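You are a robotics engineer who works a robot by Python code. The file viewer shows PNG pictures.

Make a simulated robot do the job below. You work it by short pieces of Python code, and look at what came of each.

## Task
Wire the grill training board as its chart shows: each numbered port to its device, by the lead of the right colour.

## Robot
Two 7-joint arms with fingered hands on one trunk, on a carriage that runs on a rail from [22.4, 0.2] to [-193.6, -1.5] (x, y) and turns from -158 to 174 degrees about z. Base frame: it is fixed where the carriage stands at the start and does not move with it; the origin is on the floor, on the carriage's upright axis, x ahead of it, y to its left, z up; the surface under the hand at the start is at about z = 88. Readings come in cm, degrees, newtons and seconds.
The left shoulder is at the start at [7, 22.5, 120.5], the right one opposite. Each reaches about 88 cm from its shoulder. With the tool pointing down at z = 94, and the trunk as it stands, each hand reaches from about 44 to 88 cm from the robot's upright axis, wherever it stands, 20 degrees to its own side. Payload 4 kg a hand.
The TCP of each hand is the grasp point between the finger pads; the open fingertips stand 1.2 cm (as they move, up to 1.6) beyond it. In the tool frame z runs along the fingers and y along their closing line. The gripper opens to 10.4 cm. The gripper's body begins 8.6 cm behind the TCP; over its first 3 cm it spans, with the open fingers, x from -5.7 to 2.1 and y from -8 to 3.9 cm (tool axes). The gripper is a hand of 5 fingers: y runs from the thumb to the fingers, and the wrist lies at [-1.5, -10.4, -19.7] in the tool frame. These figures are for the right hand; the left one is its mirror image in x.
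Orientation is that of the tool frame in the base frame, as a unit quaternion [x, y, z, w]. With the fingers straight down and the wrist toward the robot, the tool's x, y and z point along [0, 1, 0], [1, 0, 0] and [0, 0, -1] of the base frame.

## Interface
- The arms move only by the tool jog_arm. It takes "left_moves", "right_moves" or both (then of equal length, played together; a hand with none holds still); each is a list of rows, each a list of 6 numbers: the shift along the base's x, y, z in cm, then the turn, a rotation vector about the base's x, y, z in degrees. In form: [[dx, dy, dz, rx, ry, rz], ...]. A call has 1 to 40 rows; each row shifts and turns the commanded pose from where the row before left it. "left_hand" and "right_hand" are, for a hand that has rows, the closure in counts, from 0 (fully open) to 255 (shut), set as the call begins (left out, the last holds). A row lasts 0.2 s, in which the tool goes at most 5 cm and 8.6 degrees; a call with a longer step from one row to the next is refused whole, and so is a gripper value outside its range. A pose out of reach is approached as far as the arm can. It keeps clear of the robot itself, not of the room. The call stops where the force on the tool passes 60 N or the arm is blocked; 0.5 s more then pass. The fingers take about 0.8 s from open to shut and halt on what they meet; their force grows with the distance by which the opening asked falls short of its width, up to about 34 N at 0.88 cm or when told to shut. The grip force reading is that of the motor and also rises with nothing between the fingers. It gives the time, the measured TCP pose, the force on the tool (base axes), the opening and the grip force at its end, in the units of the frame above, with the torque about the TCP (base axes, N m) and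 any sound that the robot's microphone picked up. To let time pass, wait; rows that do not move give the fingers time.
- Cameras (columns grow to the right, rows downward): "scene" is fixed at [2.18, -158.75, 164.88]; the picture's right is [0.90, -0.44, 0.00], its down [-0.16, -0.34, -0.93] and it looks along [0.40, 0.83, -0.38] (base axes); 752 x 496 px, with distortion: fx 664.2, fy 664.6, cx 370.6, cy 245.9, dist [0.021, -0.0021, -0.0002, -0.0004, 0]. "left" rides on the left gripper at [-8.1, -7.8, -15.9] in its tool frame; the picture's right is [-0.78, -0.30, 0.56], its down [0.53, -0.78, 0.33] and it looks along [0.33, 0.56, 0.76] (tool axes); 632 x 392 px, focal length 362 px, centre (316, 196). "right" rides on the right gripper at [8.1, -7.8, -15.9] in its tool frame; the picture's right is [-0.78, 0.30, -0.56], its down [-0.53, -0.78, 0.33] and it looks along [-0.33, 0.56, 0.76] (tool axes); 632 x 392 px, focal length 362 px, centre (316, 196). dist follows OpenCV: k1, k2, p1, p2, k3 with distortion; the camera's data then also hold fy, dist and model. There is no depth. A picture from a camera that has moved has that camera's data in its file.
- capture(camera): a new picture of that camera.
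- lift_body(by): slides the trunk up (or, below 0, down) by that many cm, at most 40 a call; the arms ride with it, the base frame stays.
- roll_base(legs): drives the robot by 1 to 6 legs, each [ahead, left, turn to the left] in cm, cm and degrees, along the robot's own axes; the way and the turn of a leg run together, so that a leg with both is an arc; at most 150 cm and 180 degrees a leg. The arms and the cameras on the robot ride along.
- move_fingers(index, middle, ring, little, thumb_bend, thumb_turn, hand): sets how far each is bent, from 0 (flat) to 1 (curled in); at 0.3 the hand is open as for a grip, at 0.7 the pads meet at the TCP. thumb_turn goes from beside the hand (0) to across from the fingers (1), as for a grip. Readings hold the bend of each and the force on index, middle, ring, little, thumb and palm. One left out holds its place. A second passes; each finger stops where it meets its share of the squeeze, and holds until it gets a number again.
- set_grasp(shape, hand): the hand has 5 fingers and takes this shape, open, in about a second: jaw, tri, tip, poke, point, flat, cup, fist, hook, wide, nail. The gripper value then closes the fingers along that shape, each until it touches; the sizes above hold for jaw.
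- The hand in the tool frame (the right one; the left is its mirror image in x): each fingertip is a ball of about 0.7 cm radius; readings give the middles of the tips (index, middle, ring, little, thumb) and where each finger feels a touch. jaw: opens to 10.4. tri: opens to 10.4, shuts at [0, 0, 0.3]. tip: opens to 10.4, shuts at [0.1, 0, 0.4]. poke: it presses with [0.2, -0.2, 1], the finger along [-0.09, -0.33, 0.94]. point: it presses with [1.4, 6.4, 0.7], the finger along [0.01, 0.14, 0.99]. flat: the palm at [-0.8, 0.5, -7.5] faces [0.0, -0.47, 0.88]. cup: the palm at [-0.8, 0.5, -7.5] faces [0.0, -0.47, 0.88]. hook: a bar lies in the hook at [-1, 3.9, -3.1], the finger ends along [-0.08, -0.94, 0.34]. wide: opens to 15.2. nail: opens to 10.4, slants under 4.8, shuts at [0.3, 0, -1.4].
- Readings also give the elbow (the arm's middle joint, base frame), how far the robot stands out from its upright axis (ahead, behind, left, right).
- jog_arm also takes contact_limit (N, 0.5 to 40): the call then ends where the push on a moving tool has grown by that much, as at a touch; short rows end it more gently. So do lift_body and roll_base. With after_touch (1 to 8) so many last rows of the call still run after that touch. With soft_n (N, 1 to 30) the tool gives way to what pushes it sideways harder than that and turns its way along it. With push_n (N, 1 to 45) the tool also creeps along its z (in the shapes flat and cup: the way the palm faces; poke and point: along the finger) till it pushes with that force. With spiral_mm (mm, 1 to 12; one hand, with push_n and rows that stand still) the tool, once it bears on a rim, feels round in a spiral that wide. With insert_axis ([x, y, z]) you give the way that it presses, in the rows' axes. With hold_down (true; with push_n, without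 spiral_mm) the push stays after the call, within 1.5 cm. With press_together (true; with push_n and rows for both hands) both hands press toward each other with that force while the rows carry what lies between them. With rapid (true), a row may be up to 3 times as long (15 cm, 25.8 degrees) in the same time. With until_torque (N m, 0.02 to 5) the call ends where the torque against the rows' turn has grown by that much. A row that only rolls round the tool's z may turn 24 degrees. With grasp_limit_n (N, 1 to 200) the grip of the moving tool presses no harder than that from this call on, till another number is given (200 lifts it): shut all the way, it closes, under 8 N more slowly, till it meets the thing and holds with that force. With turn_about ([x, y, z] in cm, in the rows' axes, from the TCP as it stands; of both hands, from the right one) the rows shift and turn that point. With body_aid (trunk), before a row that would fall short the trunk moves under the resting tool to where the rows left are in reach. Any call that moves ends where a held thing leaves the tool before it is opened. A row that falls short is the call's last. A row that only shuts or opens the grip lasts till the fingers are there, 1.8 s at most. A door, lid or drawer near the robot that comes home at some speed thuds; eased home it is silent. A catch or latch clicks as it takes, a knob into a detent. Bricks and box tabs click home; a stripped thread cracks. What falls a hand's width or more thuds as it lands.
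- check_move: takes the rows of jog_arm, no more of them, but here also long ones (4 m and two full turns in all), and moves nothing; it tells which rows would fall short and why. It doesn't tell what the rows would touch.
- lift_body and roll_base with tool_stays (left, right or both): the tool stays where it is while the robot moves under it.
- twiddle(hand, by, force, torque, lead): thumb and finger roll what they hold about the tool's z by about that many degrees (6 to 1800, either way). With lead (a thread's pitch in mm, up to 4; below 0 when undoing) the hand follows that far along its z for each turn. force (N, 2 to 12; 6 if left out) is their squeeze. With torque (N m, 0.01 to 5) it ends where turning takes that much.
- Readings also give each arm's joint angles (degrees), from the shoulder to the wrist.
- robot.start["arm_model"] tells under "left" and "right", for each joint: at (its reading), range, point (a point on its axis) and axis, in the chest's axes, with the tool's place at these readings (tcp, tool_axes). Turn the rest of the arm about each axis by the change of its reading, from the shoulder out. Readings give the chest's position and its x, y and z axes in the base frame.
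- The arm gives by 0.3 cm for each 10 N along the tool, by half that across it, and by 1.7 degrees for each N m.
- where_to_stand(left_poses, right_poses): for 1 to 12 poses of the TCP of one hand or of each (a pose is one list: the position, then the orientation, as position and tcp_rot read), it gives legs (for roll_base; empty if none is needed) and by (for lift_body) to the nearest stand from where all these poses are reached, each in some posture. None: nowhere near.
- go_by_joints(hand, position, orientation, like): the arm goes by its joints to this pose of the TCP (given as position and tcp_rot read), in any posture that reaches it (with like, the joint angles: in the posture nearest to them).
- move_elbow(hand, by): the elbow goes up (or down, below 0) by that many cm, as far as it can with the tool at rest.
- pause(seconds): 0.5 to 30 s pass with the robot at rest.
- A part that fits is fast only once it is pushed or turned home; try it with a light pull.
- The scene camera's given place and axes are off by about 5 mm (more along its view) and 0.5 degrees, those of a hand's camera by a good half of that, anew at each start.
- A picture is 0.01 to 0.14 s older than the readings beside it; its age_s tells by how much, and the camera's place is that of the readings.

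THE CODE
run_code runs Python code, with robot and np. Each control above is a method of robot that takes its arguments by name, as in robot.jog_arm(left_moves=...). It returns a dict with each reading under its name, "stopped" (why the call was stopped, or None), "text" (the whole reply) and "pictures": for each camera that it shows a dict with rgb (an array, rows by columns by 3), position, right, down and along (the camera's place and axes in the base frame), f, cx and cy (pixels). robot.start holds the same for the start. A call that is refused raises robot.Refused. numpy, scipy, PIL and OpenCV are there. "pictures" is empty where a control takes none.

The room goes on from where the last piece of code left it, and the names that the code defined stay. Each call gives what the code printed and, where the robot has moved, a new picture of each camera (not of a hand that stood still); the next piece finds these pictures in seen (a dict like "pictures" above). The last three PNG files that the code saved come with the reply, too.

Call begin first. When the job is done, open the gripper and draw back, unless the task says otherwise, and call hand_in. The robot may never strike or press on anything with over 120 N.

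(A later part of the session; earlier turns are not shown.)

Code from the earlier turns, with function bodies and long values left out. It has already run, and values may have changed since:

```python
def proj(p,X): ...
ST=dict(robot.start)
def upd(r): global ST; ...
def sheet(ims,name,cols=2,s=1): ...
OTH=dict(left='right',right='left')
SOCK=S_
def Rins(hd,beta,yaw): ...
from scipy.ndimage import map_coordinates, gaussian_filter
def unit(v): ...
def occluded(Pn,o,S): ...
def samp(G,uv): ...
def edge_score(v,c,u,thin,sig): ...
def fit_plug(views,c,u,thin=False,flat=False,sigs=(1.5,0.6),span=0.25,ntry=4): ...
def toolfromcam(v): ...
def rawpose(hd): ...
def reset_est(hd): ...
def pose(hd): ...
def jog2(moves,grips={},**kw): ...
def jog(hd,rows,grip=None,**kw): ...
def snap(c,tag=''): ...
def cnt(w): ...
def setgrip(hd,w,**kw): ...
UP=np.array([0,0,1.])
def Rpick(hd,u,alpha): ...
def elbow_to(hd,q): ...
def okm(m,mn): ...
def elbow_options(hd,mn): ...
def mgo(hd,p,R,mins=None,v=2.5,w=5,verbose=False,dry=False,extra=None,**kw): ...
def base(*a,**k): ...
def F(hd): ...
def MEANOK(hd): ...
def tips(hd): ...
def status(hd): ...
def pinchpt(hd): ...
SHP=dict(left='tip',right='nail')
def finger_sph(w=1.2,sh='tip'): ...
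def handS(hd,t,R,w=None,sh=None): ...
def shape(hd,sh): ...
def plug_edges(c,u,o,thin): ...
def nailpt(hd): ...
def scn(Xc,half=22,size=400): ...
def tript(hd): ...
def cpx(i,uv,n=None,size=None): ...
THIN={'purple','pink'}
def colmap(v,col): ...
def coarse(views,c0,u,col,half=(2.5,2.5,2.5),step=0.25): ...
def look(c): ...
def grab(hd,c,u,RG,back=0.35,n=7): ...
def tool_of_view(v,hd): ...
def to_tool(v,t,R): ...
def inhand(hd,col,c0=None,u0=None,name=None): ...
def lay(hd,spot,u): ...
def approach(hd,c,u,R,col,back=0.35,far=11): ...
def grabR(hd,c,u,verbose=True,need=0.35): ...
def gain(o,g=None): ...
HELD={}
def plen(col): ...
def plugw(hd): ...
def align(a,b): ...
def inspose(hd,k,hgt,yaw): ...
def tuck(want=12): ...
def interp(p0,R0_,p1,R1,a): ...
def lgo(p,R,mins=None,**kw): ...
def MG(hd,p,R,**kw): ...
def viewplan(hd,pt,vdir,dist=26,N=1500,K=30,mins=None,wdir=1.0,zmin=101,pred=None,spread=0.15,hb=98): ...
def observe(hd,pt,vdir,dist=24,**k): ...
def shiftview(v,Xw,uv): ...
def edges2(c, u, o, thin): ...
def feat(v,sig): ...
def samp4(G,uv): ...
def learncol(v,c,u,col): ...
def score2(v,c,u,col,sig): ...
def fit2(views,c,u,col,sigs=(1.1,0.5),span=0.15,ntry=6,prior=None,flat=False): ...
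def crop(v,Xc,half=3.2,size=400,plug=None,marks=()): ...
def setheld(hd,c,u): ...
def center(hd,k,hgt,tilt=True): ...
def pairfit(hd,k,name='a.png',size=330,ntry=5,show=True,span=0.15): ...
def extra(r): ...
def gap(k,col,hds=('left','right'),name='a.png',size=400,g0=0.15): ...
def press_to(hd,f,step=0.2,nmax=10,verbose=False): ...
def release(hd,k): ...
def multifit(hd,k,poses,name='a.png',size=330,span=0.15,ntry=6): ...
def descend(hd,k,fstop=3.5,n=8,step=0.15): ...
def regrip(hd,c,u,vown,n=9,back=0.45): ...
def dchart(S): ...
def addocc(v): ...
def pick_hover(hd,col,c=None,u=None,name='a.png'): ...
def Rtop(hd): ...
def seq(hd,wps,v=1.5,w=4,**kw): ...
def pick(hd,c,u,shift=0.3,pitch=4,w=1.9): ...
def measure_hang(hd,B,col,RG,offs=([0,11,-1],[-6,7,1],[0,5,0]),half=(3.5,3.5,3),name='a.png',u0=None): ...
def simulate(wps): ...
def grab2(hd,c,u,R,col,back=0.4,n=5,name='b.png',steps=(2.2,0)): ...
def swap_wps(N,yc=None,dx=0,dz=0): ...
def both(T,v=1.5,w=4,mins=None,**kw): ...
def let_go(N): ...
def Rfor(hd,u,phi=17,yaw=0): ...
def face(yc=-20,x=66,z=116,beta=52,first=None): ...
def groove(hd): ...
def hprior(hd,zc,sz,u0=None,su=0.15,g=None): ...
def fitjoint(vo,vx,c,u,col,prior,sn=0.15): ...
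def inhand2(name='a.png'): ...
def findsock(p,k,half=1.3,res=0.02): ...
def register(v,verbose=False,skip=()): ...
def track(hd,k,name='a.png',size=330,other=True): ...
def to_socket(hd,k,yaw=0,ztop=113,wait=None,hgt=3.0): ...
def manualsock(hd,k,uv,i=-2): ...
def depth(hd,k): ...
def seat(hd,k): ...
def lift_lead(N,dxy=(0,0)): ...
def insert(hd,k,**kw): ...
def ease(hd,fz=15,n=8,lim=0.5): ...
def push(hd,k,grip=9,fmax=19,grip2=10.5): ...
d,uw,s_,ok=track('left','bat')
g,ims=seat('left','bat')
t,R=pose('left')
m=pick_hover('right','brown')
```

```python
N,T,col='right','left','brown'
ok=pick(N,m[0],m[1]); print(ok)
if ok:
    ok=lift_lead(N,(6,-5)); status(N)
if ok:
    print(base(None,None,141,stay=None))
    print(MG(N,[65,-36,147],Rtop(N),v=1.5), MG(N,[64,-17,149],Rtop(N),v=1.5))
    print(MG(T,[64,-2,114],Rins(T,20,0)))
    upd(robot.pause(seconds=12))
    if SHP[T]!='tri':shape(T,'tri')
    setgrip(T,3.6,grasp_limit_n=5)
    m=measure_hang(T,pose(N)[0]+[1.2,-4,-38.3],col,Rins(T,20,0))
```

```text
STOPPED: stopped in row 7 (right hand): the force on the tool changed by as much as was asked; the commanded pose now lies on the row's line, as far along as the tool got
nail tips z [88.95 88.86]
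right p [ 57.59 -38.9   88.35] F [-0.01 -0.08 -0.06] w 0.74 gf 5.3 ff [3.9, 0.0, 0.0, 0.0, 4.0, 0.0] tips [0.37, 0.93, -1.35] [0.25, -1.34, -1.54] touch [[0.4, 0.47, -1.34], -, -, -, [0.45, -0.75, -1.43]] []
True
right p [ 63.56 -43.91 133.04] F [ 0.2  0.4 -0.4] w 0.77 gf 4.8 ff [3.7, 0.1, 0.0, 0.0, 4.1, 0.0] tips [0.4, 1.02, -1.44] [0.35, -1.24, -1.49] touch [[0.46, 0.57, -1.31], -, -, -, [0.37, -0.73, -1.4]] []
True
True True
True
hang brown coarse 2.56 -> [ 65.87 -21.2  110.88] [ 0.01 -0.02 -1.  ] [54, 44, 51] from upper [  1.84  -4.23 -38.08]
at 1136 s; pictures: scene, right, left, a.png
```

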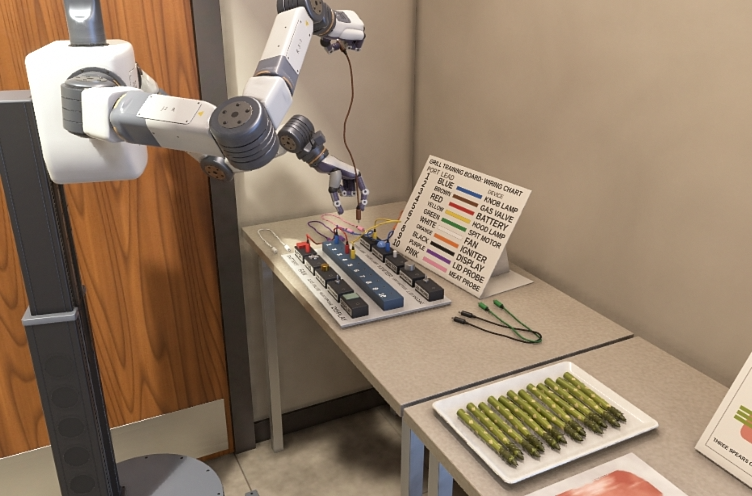

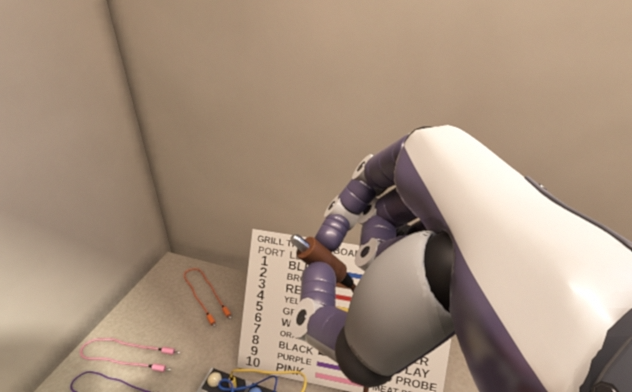

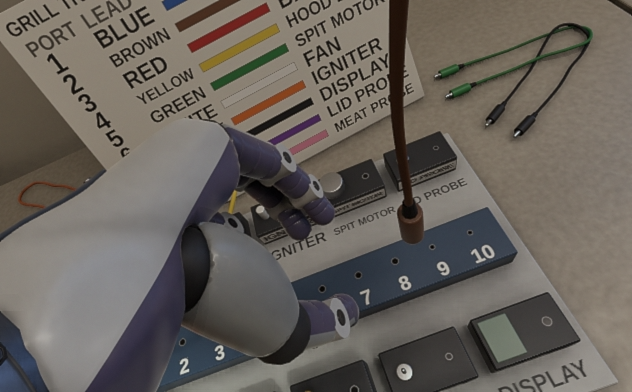

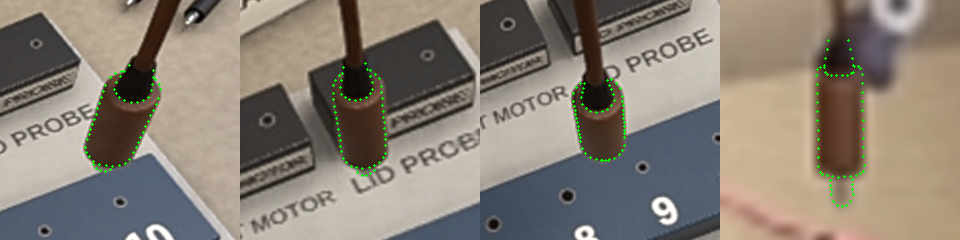

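```python
def gripok(hd):
    ff=ST[hd+'_finger forces'];return ff[0]>1 and ff[4]>2 and ff[0]+ff[1]>2.5 and ST[hd+'_grip_width']>0.15
def stage2(N,col,m,yc=None):
    T=OTH[N];grab2(T,m[0],m[1],Rfor(T,m[1]),col)
    if not(T in HELD and gripok(T)):print('grab failed');return None
    tuck(14)
    for W in swap_wps(N,yc=yc if yc is not None else(-18 if N=='right' else None)):
        if not both(W):return None
    status(T);status(N)
    if not gripok(T):return None
    a=let_go(N)
    if a is None:return None
    upd(robot.pause(seconds=6))
    B=a[0]*0.4+(pose(T)[0]+[-1.5,-5*(1 if N=='right' else -1),-31.5])*0.6
    return measure_hang(N,B,col,Rins(N,20,0),u0=unit(a[1]*0.4-UP*0.6))
m=stage2(N,col,m)
```

```text
pre-close offset [ 0.06 -0.02  0.01] [50]
left p [ 65.97 -21.03 111.59] F [0.01 0.02 0.02] w 0.23 gf 3.1 ff [3.6, 0.0, 0.1, 0.0, 3.4, 0.0] tips [-0.89, 1.07, 0.48] [-0.08, -1.19, 0.38] touch [[-0.59, 0.62, 0.46], -, -, -, [-0.1, -0.58, 0.36]] []
   mid [0.89, 0.58, 0.26]
left p [ 64.47 -19.96 142.89] F [-0.4  0.1 -0.4] w 0.43 gf 3.0 ff [3.3, 0.3, 0.0, 0.1, 3.3, 0.0] tips [-1.03, 0.94, 0.33] [0.1, -1.07, 0.38] touch [[-0.76, 0.53, 0.3], [0.42, 0.41, 1.0], -, -, [-0.12, -0.6, 0.23]] []
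right p [ 62.01 -22.99 113.54] F [-1.  -0.3  0.6] w 0.61 gf 5.0 ff [4.1, 0.1, 0.0, 0.0, 3.9, 0.0] tips [0.37, 0.89, -1.29] [0.35, -1.24, -1.49] touch [[0.38, 0.43, -1.16], -, -, -, [0.33, -0.71, -1.15]] []
left p [ 67.49 -11.01 142.99] F [-0.1   0.11 -0.24] w 0.43 gf 2.8 ff [3.2, 0.2, 0.0, 0.0, 3.3, 0.0] tips [-1.03, 0.94, 0.33] [0.1, -1.07, 0.38] touch [[-0.7, 0.5, 0.3], -, -, -, [-0.1, -0.62, 0.22]] []
hang brown coarse 2.48 -> [ 66.86 -16.29 111.43] [-0.1   0.08 -0.99] [53, 48, 53] from upper [ -0.63  -5.28 -31.56]
at 1180 s; pictures: scene, right, left, b.png, a.png
```

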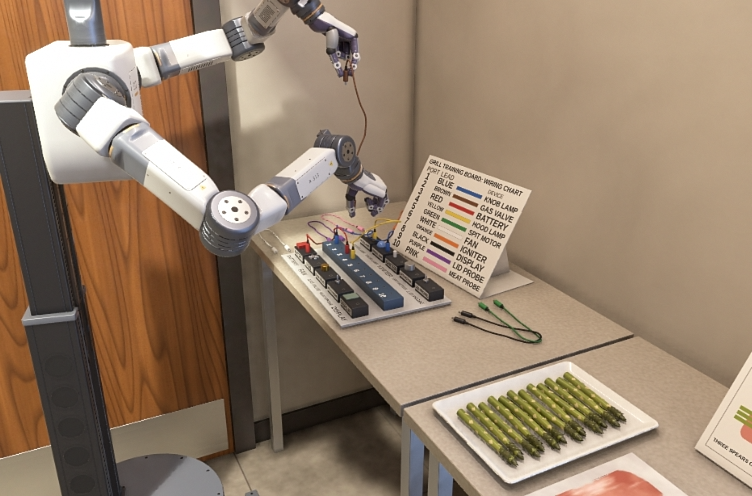

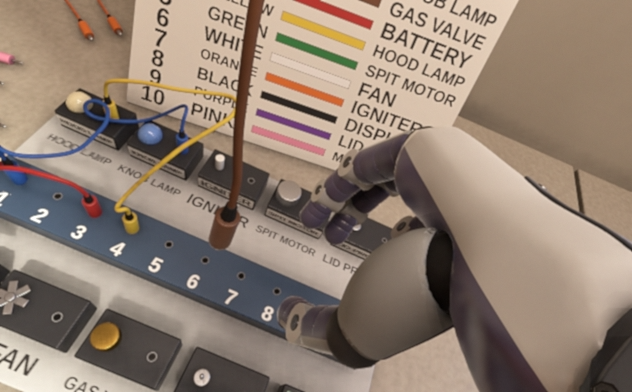

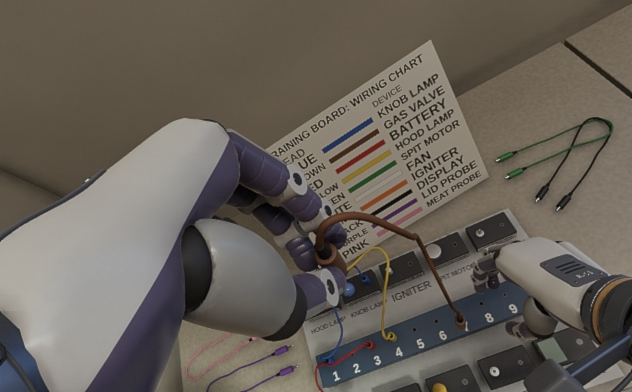

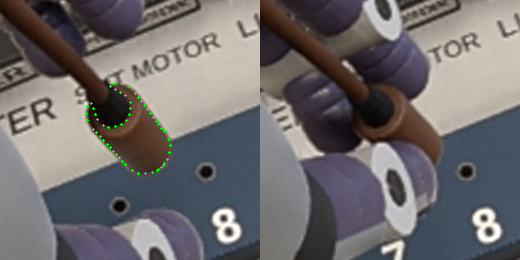

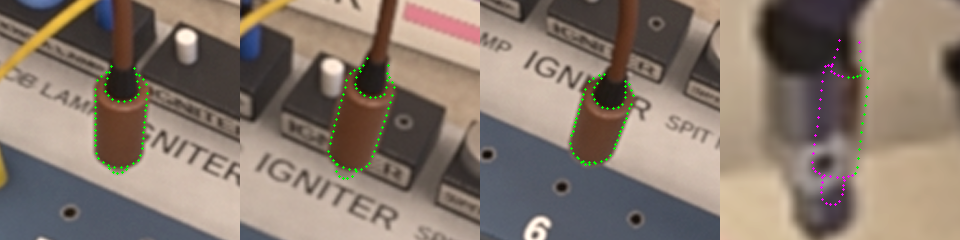

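```python
grab2(N,m[0],m[1],Rfor(N,m[1]),col)
if gripok(N):
    print(face()); print(inhand2()); status('left'); status('right')
```

```text
pre-close offset [-0.06 -0.12  0.  ] [51]
right p [ 66.99 -16.76 112.06] F [0.06 0.04 0.17] w 0.38 gf 5.2 ff [3.6, 1.5, 0.0, 0.0, 4.0, 0.0] tips [0.93, 1.01, 0.4] [-0.04, -1.14, 0.31] touch [[0.52, 0.62, 0.25], [-0.34, 0.23, 0.45], -, -, [0.22, -0.47, 0.36]] []
   mid [-1.0, 0.44, 0.38]
True
in hand left [0.   0.09 0.8 ] [0.34 0.09 0.94] [21, 49] shift [0.01 0.13] groove [-0.14  0.12]
in hand right [0.29 0.12 0.78] [-0.19 -0.06  0.98] [40, 46] shift [-0.02 -0.26] groove [0.24 0.03]
{'left': [21, 49], 'right': [40, 46]}
left p [ 66.13 -12.03 116.06] F [ 0.08 -0.04 -0.13] w 0.27 gf 3.6 ff [3.4, 0.0, 0.0, 0.0, 3.4, 0.0] tips [-0.91, 0.97, 0.38] [0.0, -1.02, 0.27] touch [[-0.68, 0.5, 0.4], -, -, -, [-0.22, -0.52, 0.46]] []
right p [ 65.96 -27.97 116.01] F [ 0.15  0.25 -0.29] w 0.32 gf 3.5 ff [3.5, 1.4, 0.0, 0.0, 3.1, 0.0] tips [0.93, 1.01, 0.4] [0.0, -1.14, 0.28] touch [[0.67, 0.63, 0.41], [-0.42, 0.37, 0.62], -, -, [0.2, -0.44, 0.4]] []
at 1196 s; pictures: scene, right, left, b.png, a.png
```

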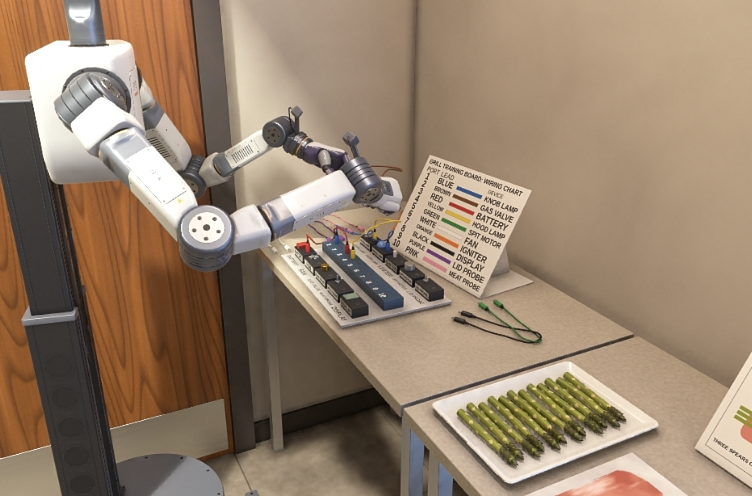

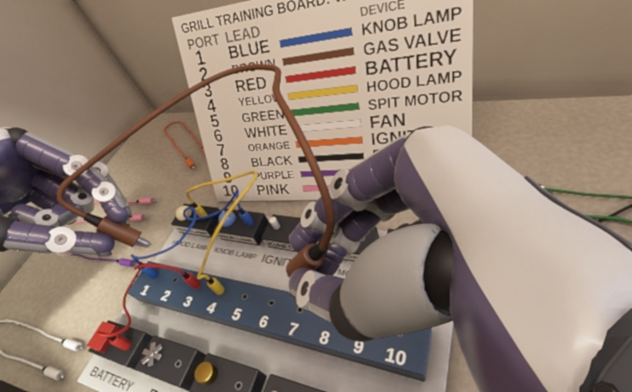

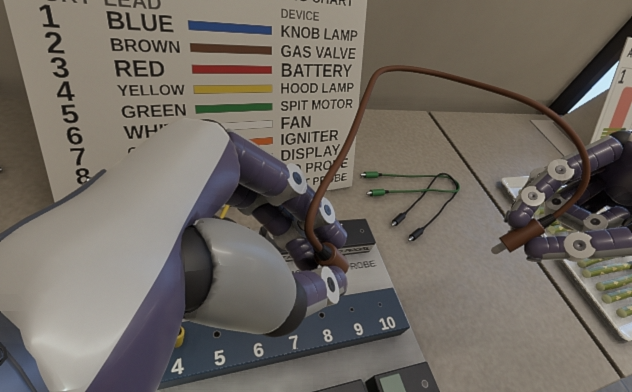

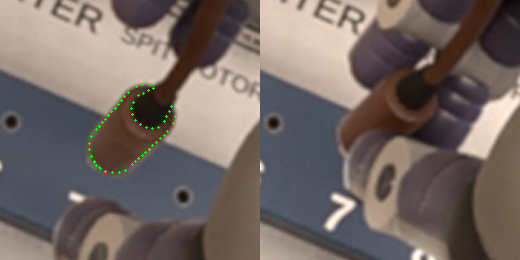

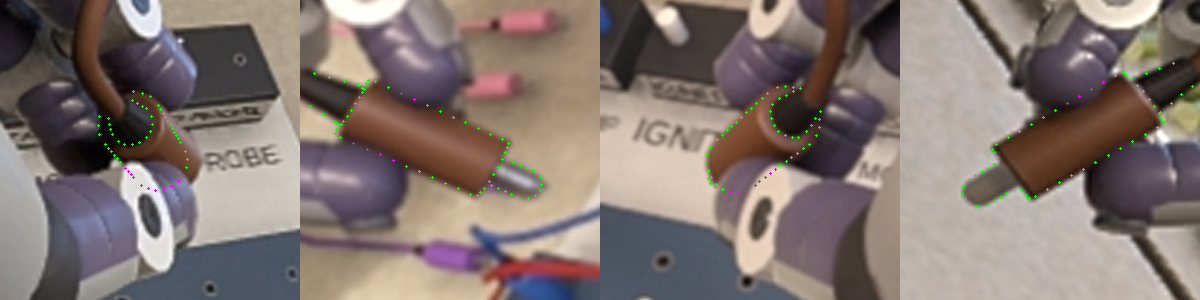

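```python
hd='left';V={h_:addocc(snap(h_)) for h_ in OTH};t,R=toolfromcam(V[hd]);vo,vx=to_tool(V[hd],t,R),to_tool(V[OTH[hd]],t,R)
ims=[]
for cx,ux in((-0.3,0.1),(-0.2,0.2),(-0.1,0.3)):
    un=unit([ux,0.08,1]);c,u,s_,vx2,n=fitjoint(vo,vx,np.array([cx,0.1,0.8]),un,'brown',hprior(hd,0.8,0.12,un,0.25));print(c,u,s_,n)
    ims.append(crop(vo,np.array([0,0,1.0]),2.2,400,plug=(c,u,False)))
sheet(ims,'a.png',cols=3)
```

```text
[0.01 0.09 0.8 ] [0.34 0.09 0.94] [20, 49] [0.02 0.13]
[0.05 0.13 0.84] [0.37 0.09 0.92] [20, 49] [0.1  0.14]
[0.02 0.1  0.78] [0.37 0.1  0.92] [20, 49] [0.01 0.13]
at 1196 s; pictures: a.png
```

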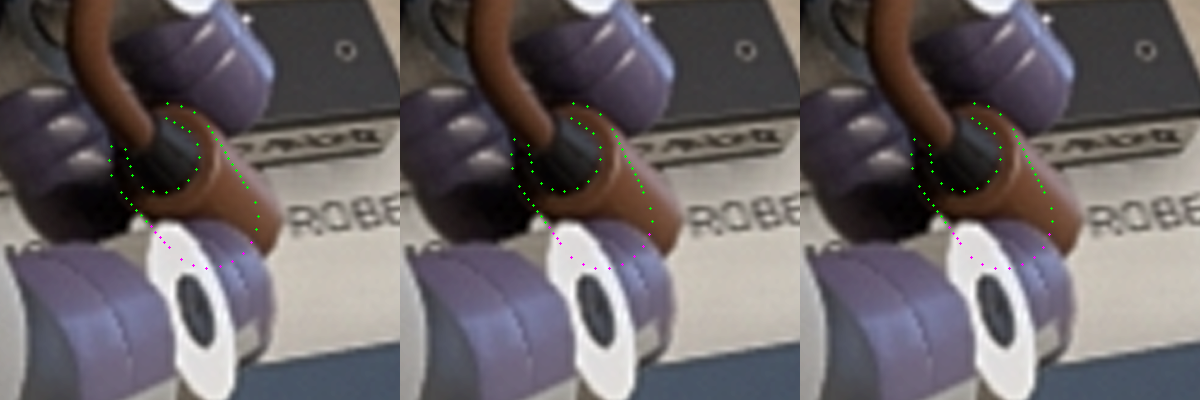

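```python
_score2=score2
EDGEW={'brown':0.6}
def score2(v,c,u,col,sig):
    ew=EDGEW.get(col,0)
    if not ew: return _score2(v,c,u,col,sig)
    o=v['position'];Pn,Nn,K,W=edges2(c,u,o,col in THIN);W=W*np.where(occluded(Pn,o,v.get('occ')),0.15,1)
    A=proj(v,np.vstack([Pn,Pn+Nn*0.01]));a=A[:len(Pn)];b=A[len(Pn):]-a;b/=np.linalg.norm(b,axis=1)[:,None]+1e-9
    k=max(0.9,sig*1.3)*(1.25 if v['cam']=='right' else 1);S=samp4(feat(v,sig),np.vstack([a-b*k,a+b*k]));I,O=S[:len(a)],S[len(a):]
    wb=np.array([1,1,1,0.8 if col in('black','white') else 0.22]);dI=np.linalg.norm((I-v['bc'])*wb,axis=1);dO=np.linalg.norm((O-v['bc'])*wb,axis=1)
    g=np.linalg.norm((I-O)*[1,1,1,0.8],axis=1)
    sb=np.tanh((dO-dI)/0.3)*0.7+0.5*np.tanh(g/0.35)*(dO>dI-0.03)-0.35*np.tanh(np.maximum(dI-0.3,0)/0.3)
    sb=sb*(1-ew)+ew*1.2*np.tanh(g/0.35)
    sn=np.tanh(((O[:,3]-I[:,3])+0.7*(np.linalg.norm(O[:,:3],axis=1)-np.linalg.norm(I[:,:3],axis=1)))/0.4)
    sp=np.tanh(g/0.3)*0.9
    return (np.where(K==0,sb,np.where(K==1,sn,sp))*W).sum()
ims=[];res=[]
for cx,ux in((-0.3,0.1),(-0.2,0.2),(-0.1,0.3)):
    un=unit([ux,0.08,1]);c,u,s_,vx2,n=fitjoint(vo,vx,np.array([cx,0.1,0.8]),un,'brown',hprior(hd,0.8,0.12,un,0.25));print(c,u,s_,n);res.append((sum(s_),c,u))
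    ims.append(crop(vo,np.array([0,0,1.0]),2.2,400,plug=(c,u,False)))
sheet(ims,'a.png',cols=3)
```

```text
[-0.11  0.05  0.84] [0.26 0.07 0.96] [25, 52] [-0.    0.13]
[-0.04  0.24  0.8 ] [0.31 0.2  0.93] [24, 34] [0.02 0.16]
[0.05 0.27 0.79] [0.37 0.22 0.9 ] [25, 35] [0.05 0.16]
at 1196 s; pictures: a.png
```

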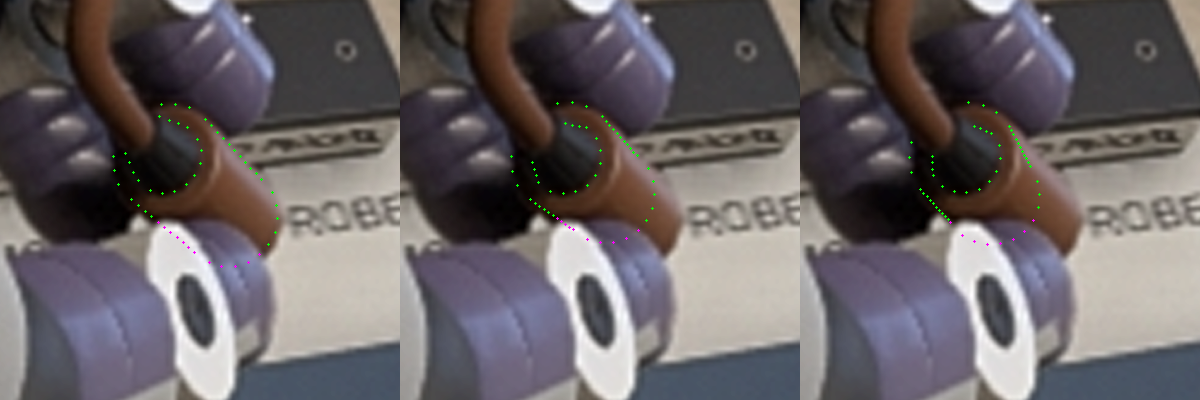

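```python
H=HELD['left'];H['c']=np.array([-0.14,0.05,0.84]);H['u']=unit([0.24,0.07,0.97]);H['zc']=0.84;H['u0']=H['u'].copy()
print(base(None,None,135,order='z'))
print(to_socket('right','p2',yaw=0,wait=[-5,16,112],hgt=9))
vs=[look('left'),look('right')]
sheet([crop(v,SOCK['p2']+UP*3,9,600,marks=[SOCK['p2']]) for v in vs],'a.png',cols=2)
```

```text
True
True
at 1211 s; pictures: scene, right, left, a.png
```

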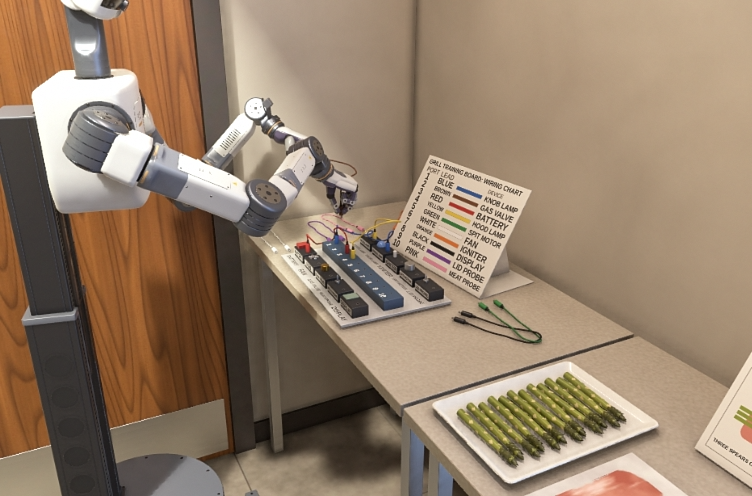

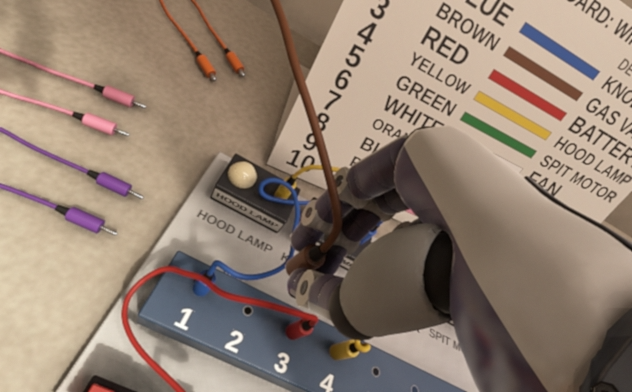

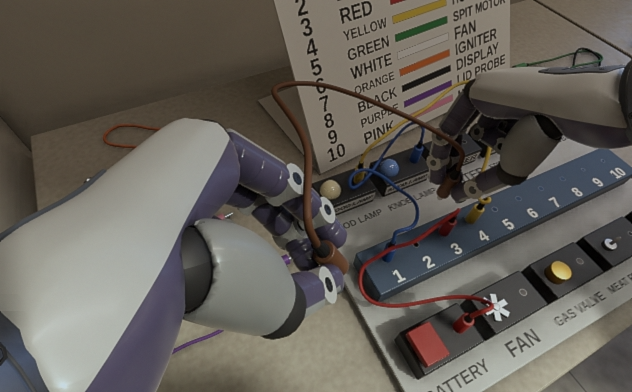

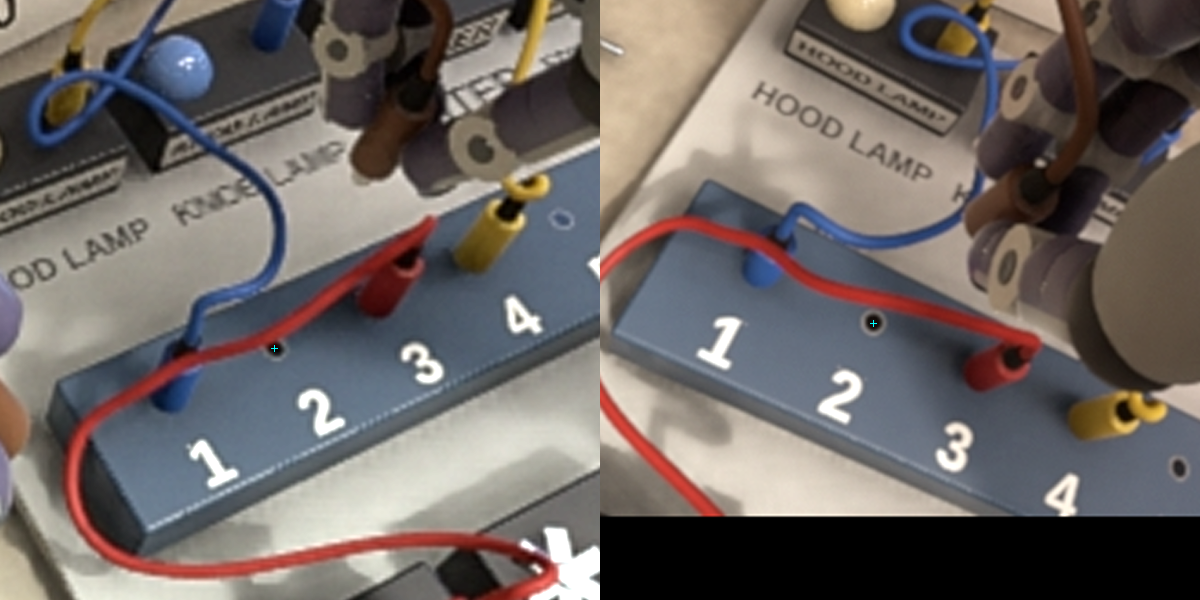

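```python
vsn=look('scene')
def carve(views,col,lo,hi,step=0.15):
    G=np.stack(np.meshgrid(*[np.arange(a,b+1e-6,step) for a,b in zip(lo,hi)],indexing='ij'),-1);P=G.reshape(-1,3);tot=np.zeros(len(P))
    for v in views:
        cm=colmap(v,col);uv=proj(v,P);tot+=map_coordinates(cm,[uv[:,1],uv[:,0]],order=1,mode='constant')
    return G,tot.reshape(G.shape[:3])/len(views)
G,S=carve(vs+[vsn],'red',[67,-1,92],[76,9,101])
for j in range(0,G.shape[1],5):
    i,k=np.unravel_index(np.argmax(S[:,j,:]),S[:,j,:].shape);print(G[i,j,k].round(1),S[i,j,k].round(2))
sheet([scn(SOCK['p2']+UP*3,9,600)],'a.png',cols=1)
```

```text
[71.7 -1.  92.6] 0.82
[71.4 -0.2 96.8] 0.61
[70.8  0.5 98.6] 0.62
[70.6  1.3 98.8] 0.65
[70.6  2.  98.5] 0.65
[70.5  2.8 98.6] 0.63
[ 69.9   3.5 100.1] 0.62
[ 69.4   4.3 101. ] 0.61
[70.5  5.  97.1] 0.61
[70.   5.8 98.5] 0.58
[ 69.3   6.5 101. ] 0.56
[71.5  7.3 95. ] 0.58
[71.5  8.  94.9] 0.57
[71.4  8.8 95. ] 0.58
at 1211 s; pictures: a.png
```

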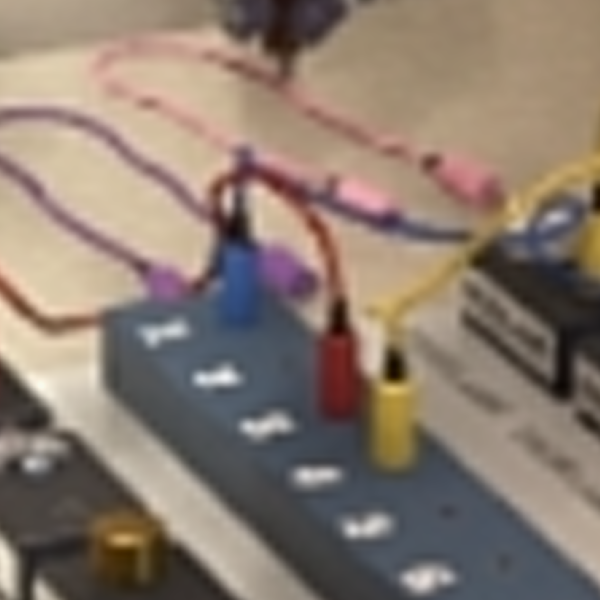

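```python
p,R=inspose('right','p2',9,0); print(MG('right',p+[1.0,0,0],R,mins=dict(board=-6),v=1))
p,R=inspose('right','p2',3.2,0); print(MG('right',p+[1.0,0,0],R,mins=dict(board=-6),v=0.8,contact_limit=4),F('right'))
print(MG('right',p,R,mins=dict(board=-6),v=0.5,contact_limit=4),F('right'))
print(track('right','p2',size=450))
```

```text
True
True [-0.1 -0.3  0.1]
True [ 0.4  0.6 -0.4]
track right p2 c [0.3  0.16 0.77] u [-0.15 -0.03  0.99] [39] socks ['p2'] vis-est [-0.04 -0.07  0.  ] tip-socket [ 0.09 -0.02  3.21] tilt [0.04 0.03]
(array([ 0.09, -0.02,  3.21]), array([ 0.04,  0.03, -1.  ]), 39, True)
at 1217 s; pictures: scene, right, a.png
```

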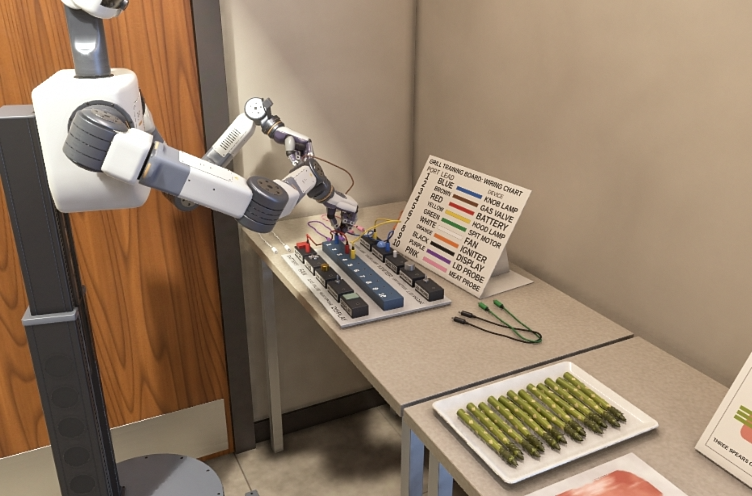

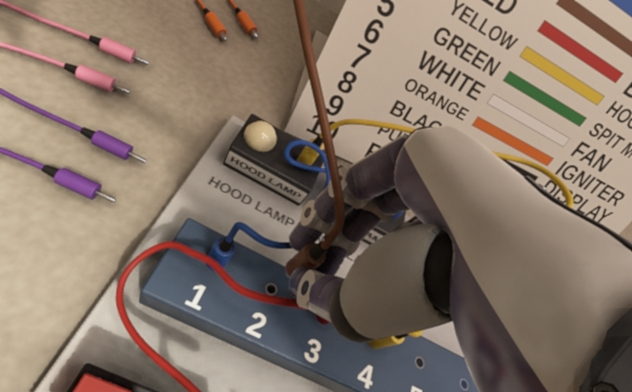

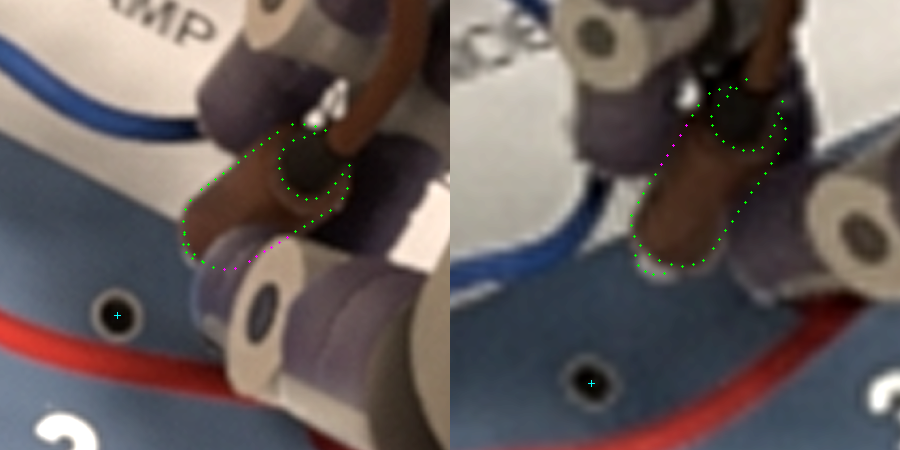

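```python
center('right','p2',1.5); d,uw,s_,ok=track('right','p2',size=450)
H=HELD['right'];H['c']=(H['c']+np.array([0.29,0.12,0.78]))/2;H['u']=unit(H['u']+np.array([-0.19,-0.06,0.98]))
if ok and s_>28:
    res=push('right','p2')
    if res in('slip','force'): res=ease('right',n=5)
    if res=='snap':
        g,ims=seat('right','p2'); sheet(ims,'b.png',cols=2)
```

```text
track right p2 c [0.3  0.23 0.78] u [-0.15 -0.05  0.99] [35] socks ['p2'] vis-est [ 0.02  0.06 -0.01] tip-socket [0.05 0.07 1.5 ] tilt [-0.02  0.  ]
push right p2 slip 0.10:0.5(0.3,0.1) -0.05:-0.2(-0.1,-0.1) -0.20:0.9(0.2,-0.3) -0.35:3.2(0.2,-0.0) -0.50:4.5(0.5,0.6) -0.65:6.6(0.6,-0.4) -0.80:5.3(0.1,0.0) -0.95:6.3(0.3,0.5) -1.10:6.1(0.4,0.3) -1.25:10.0(-0.3,-0.4) -1.35:11.6(-1.2,0.0) -1.45:12.0(-0.4,-0.3) -1.55:11.6(-0.9,-1.0) -1.65:12.4(-0.8,0.4) -1.75:13.0(-0.2,-0.1) -1.81:12.3(-0.1,-0.3) -1.91:13.1(-0.3,-0.2) -1.97:12.6(-0.5,-0.3) -2.03:10.8(-0.7,-0.4) -2.13:11.0(-0.1,-0.4) lat [-0.25 -0.03]
right p [71.24  2.5  93.48] F [-0.06 -0.36 11.  ] w 0.16 gf 10.1 ff [8.7, 0.0, 0.1, 0.1, 9.5, 0.0] tips [1.06, 1.04, 0.37] [0.08, -0.63, 0.13] touch [[0.73, 0.87, 0.44], -, -, -, [-0.16, -0.19, 0.15]] []
   [-0.   -0.02 -0.06] [-0.16  0.57 11.11] [8.7, 0.0, 0.0, 0.1, 9.4, 0.1] ['heard: snap']
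seated at [-0.07 -0.36 13.34] []
right p [71.2  -1.12 98.4 ] F [0.3 0.2 0.1] w 2.52 gf 0.1 ff [0.0, 0.1, 0.0, 0.1, 0.1, 0.0] tips [0.83, 1.9, 0.4] [-0.01, -2.1, 0.21] touch None []
sounds []
gap p2 0.54 per view [0.42 0.6 ] [45. 40.]
at 1252 s; pictures: scene, right, a.png, b.png
```

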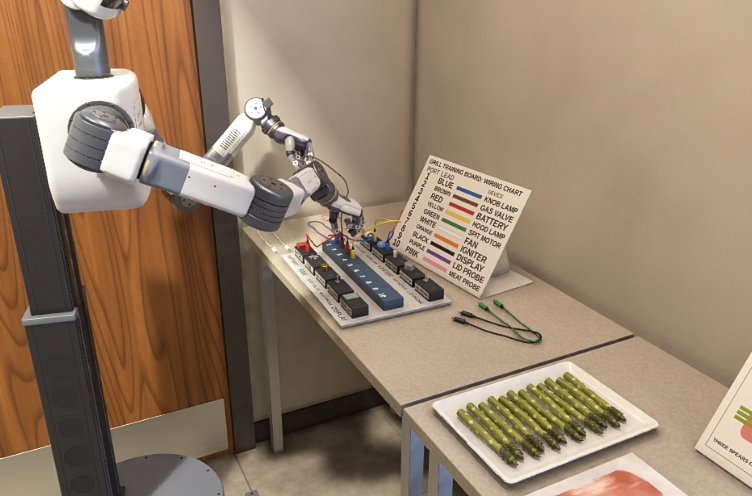

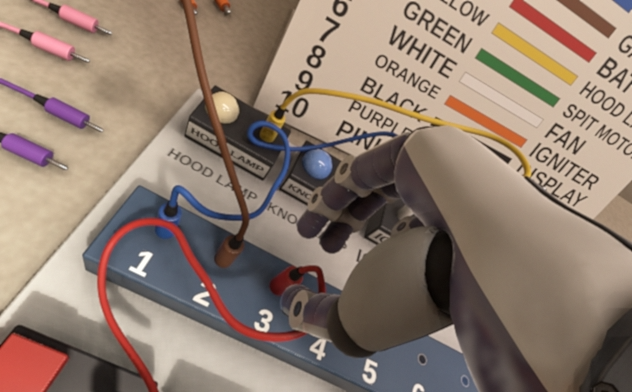

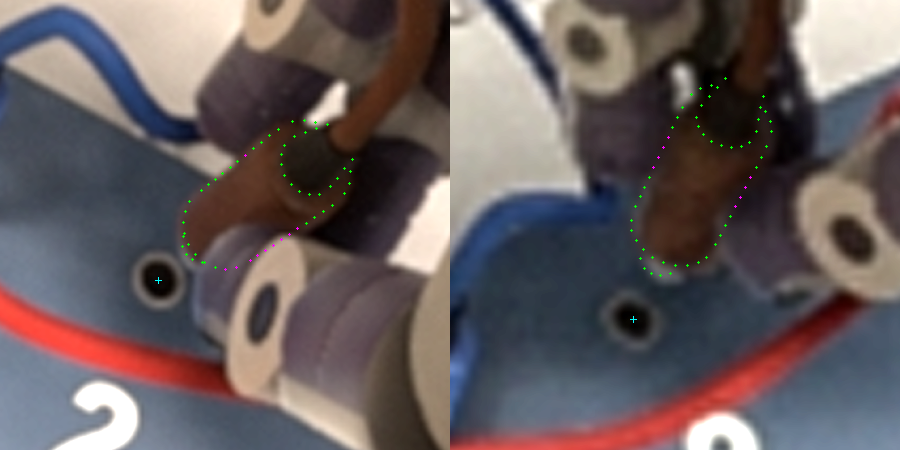

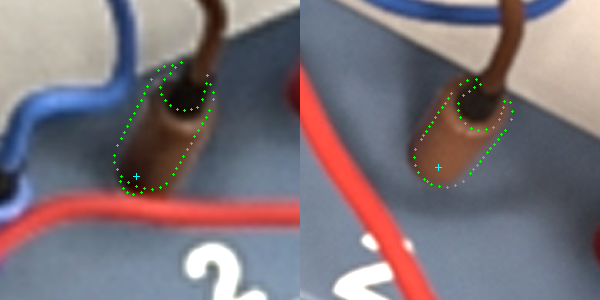

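```python
t,R=pose('right'); print(MG('right',t+[0,-1,5],R,mins=dict(board=-3),contact_limit=4),MG('right',t+[-2,-8,13],R,mins=dict(board=-3),contact_limit=4))
print(to_socket('left','gas',yaw=0,wait=[2,-18,108],ztop=110))
print(track('left','gas',size=450))
```

```text
True True
True
track left gas c [-0.13  0.08  0.84] u [0.22 0.   0.98] [38] socks ['p6', 'p7', 'p8', 'p9', 'p10', 'gas', 'meat', 'ign', 'spit'] vis-est [0.05 0.13 0.07] tip-socket [-0.07  0.18  3.08] tilt [-0.07 -0.02]
(array([-0.07,  0.18,  3.08]), array([-0.07, -0.02, -1.  ]), 38, True)
at 1274 s; pictures: scene, right, left, a.png
```

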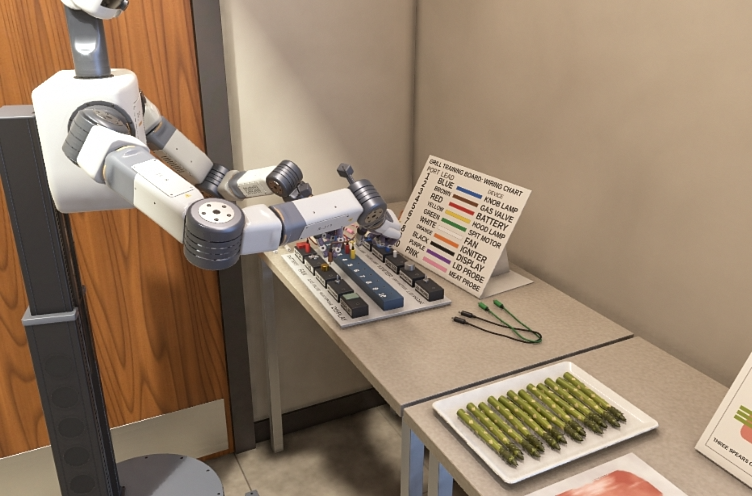

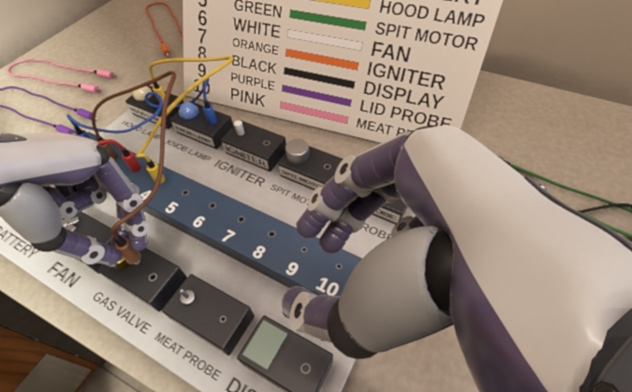

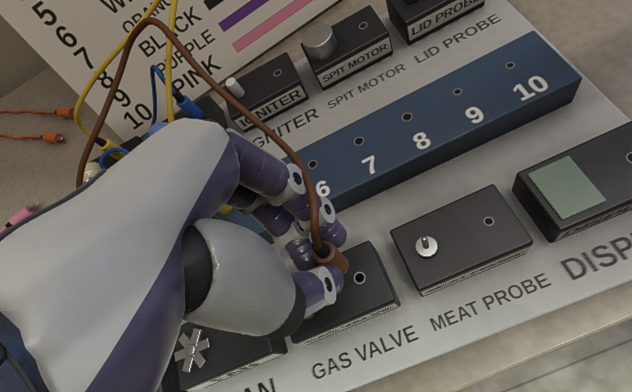

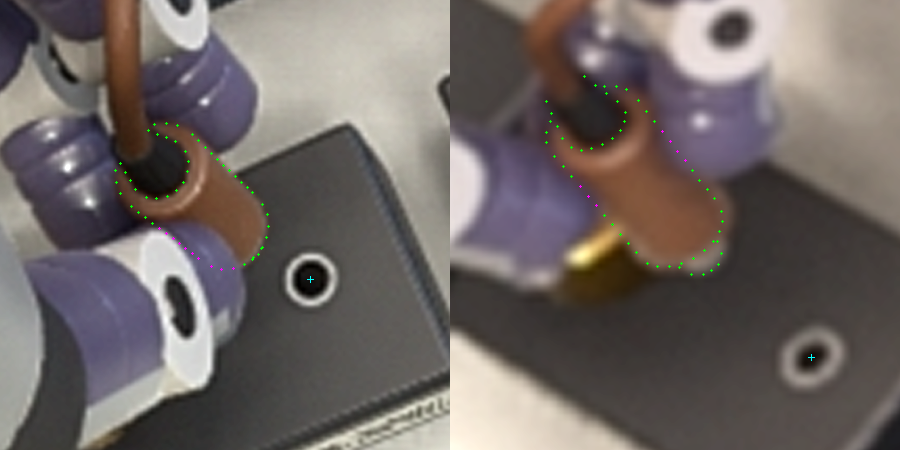

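```python
H=HELD['left'];H['u']=unit(H['u']+[0,0.02,0])
center('left','gas',1.5); d,uw,s_,ok=track('left','gas',size=450)
def finish(hd,k,**kw):
    res=push(hd,k,**kw)
    if res in('slip','force'): res=ease(hd,n=5)
    if res=='snap':
        g,ims=seat(hd,k); sheet(ims,'b.png',cols=2)
    return res
if ok and s_>28: print(finish('left','gas'))
```

```text
track left gas c [-0.13  0.11  0.84] u [0.22 0.02 0.98] [39] socks ['p6', 'p7', 'p8', 'p9', 'p10', 'gas', 'meat', 'ign', 'spit'] vis-est [-0.07 -0.11 -0.1 ] tip-socket [-0.03 -0.13  1.39] tilt [-0. -0.]
push left gas rim 0.08:0.6(-0.8,-0.3) -0.07:1.6(-0.6,-0.3) -0.22:3.2(-0.6,-0.8) lat [0. 0.]
left p [ 61.53 -12.78  94.78] F [-0.61 -0.79  3.16] w 0.41 gf 4.3 ff [3.9, 0.4, 0.1, 0.1, 4.1, 0.1] tips [-0.99, 1.01, 0.42] [0.11, -0.95, 0.18] touch [[-0.62, 0.77, 0.38], [0.32, 0.26, 0.38], -, -, [-0.07, -0.45, 0.35]] []
rim
at 1281 s; pictures: scene, left, a.png
```

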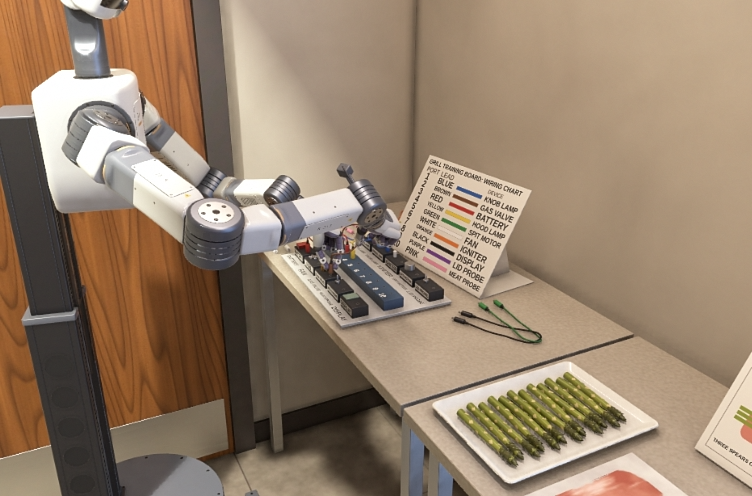

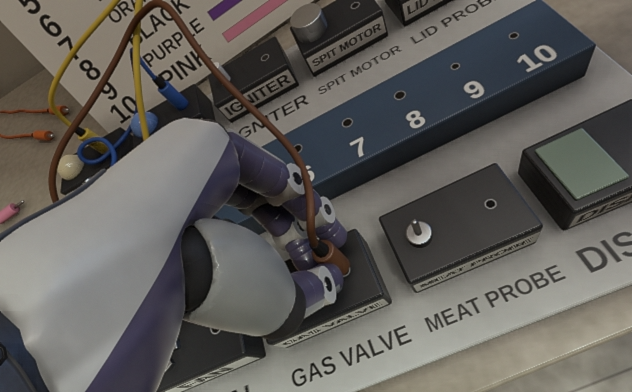

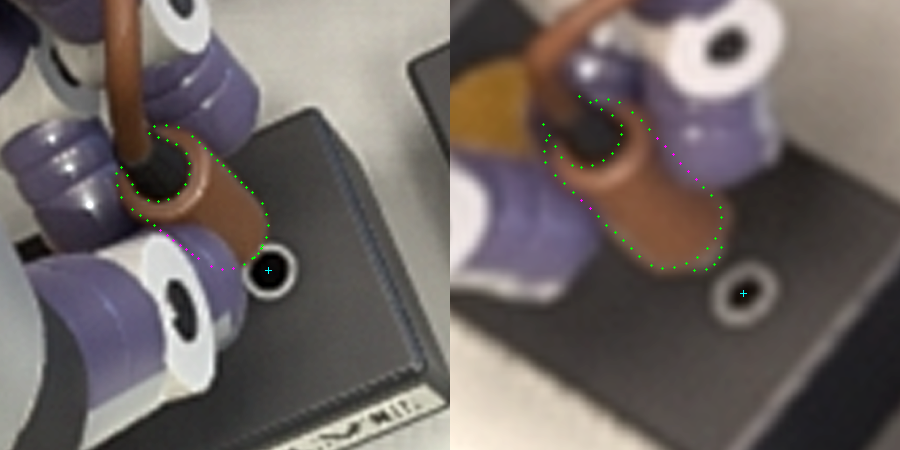

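```python
for i in range(3):
    f=F('left');d=np.r_[np.clip(f[:2]*0.07,-0.08,0.08),-0.05]
    r=jog('left',[np.r_[d,0,0,0]]+[[0]*6]*2);print(d.round(2),F('left'),round(depth('left','gas'),2))
vs=[look('left'),look('right')];c,u=plugw('left')
sheet([crop(v,SOCK['gas']+UP*1.2,2.6,450,plug=(c,u,False),marks=[SOCK['gas']]) for v in vs]+[scn(SOCK['gas']+UP*1.2,3,450)],'a.png',cols=3)
```

```text
[-0.04 -0.06 -0.05] [-0.84 -0.09  3.43] -0.24
[-0.06 -0.01 -0.05] [-0.24 -0.13  2.22] -0.29
[-0.02 -0.01 -0.05] [0.05 0.04 3.13] -0.34
at 1283 s; pictures: scene, a.png
```

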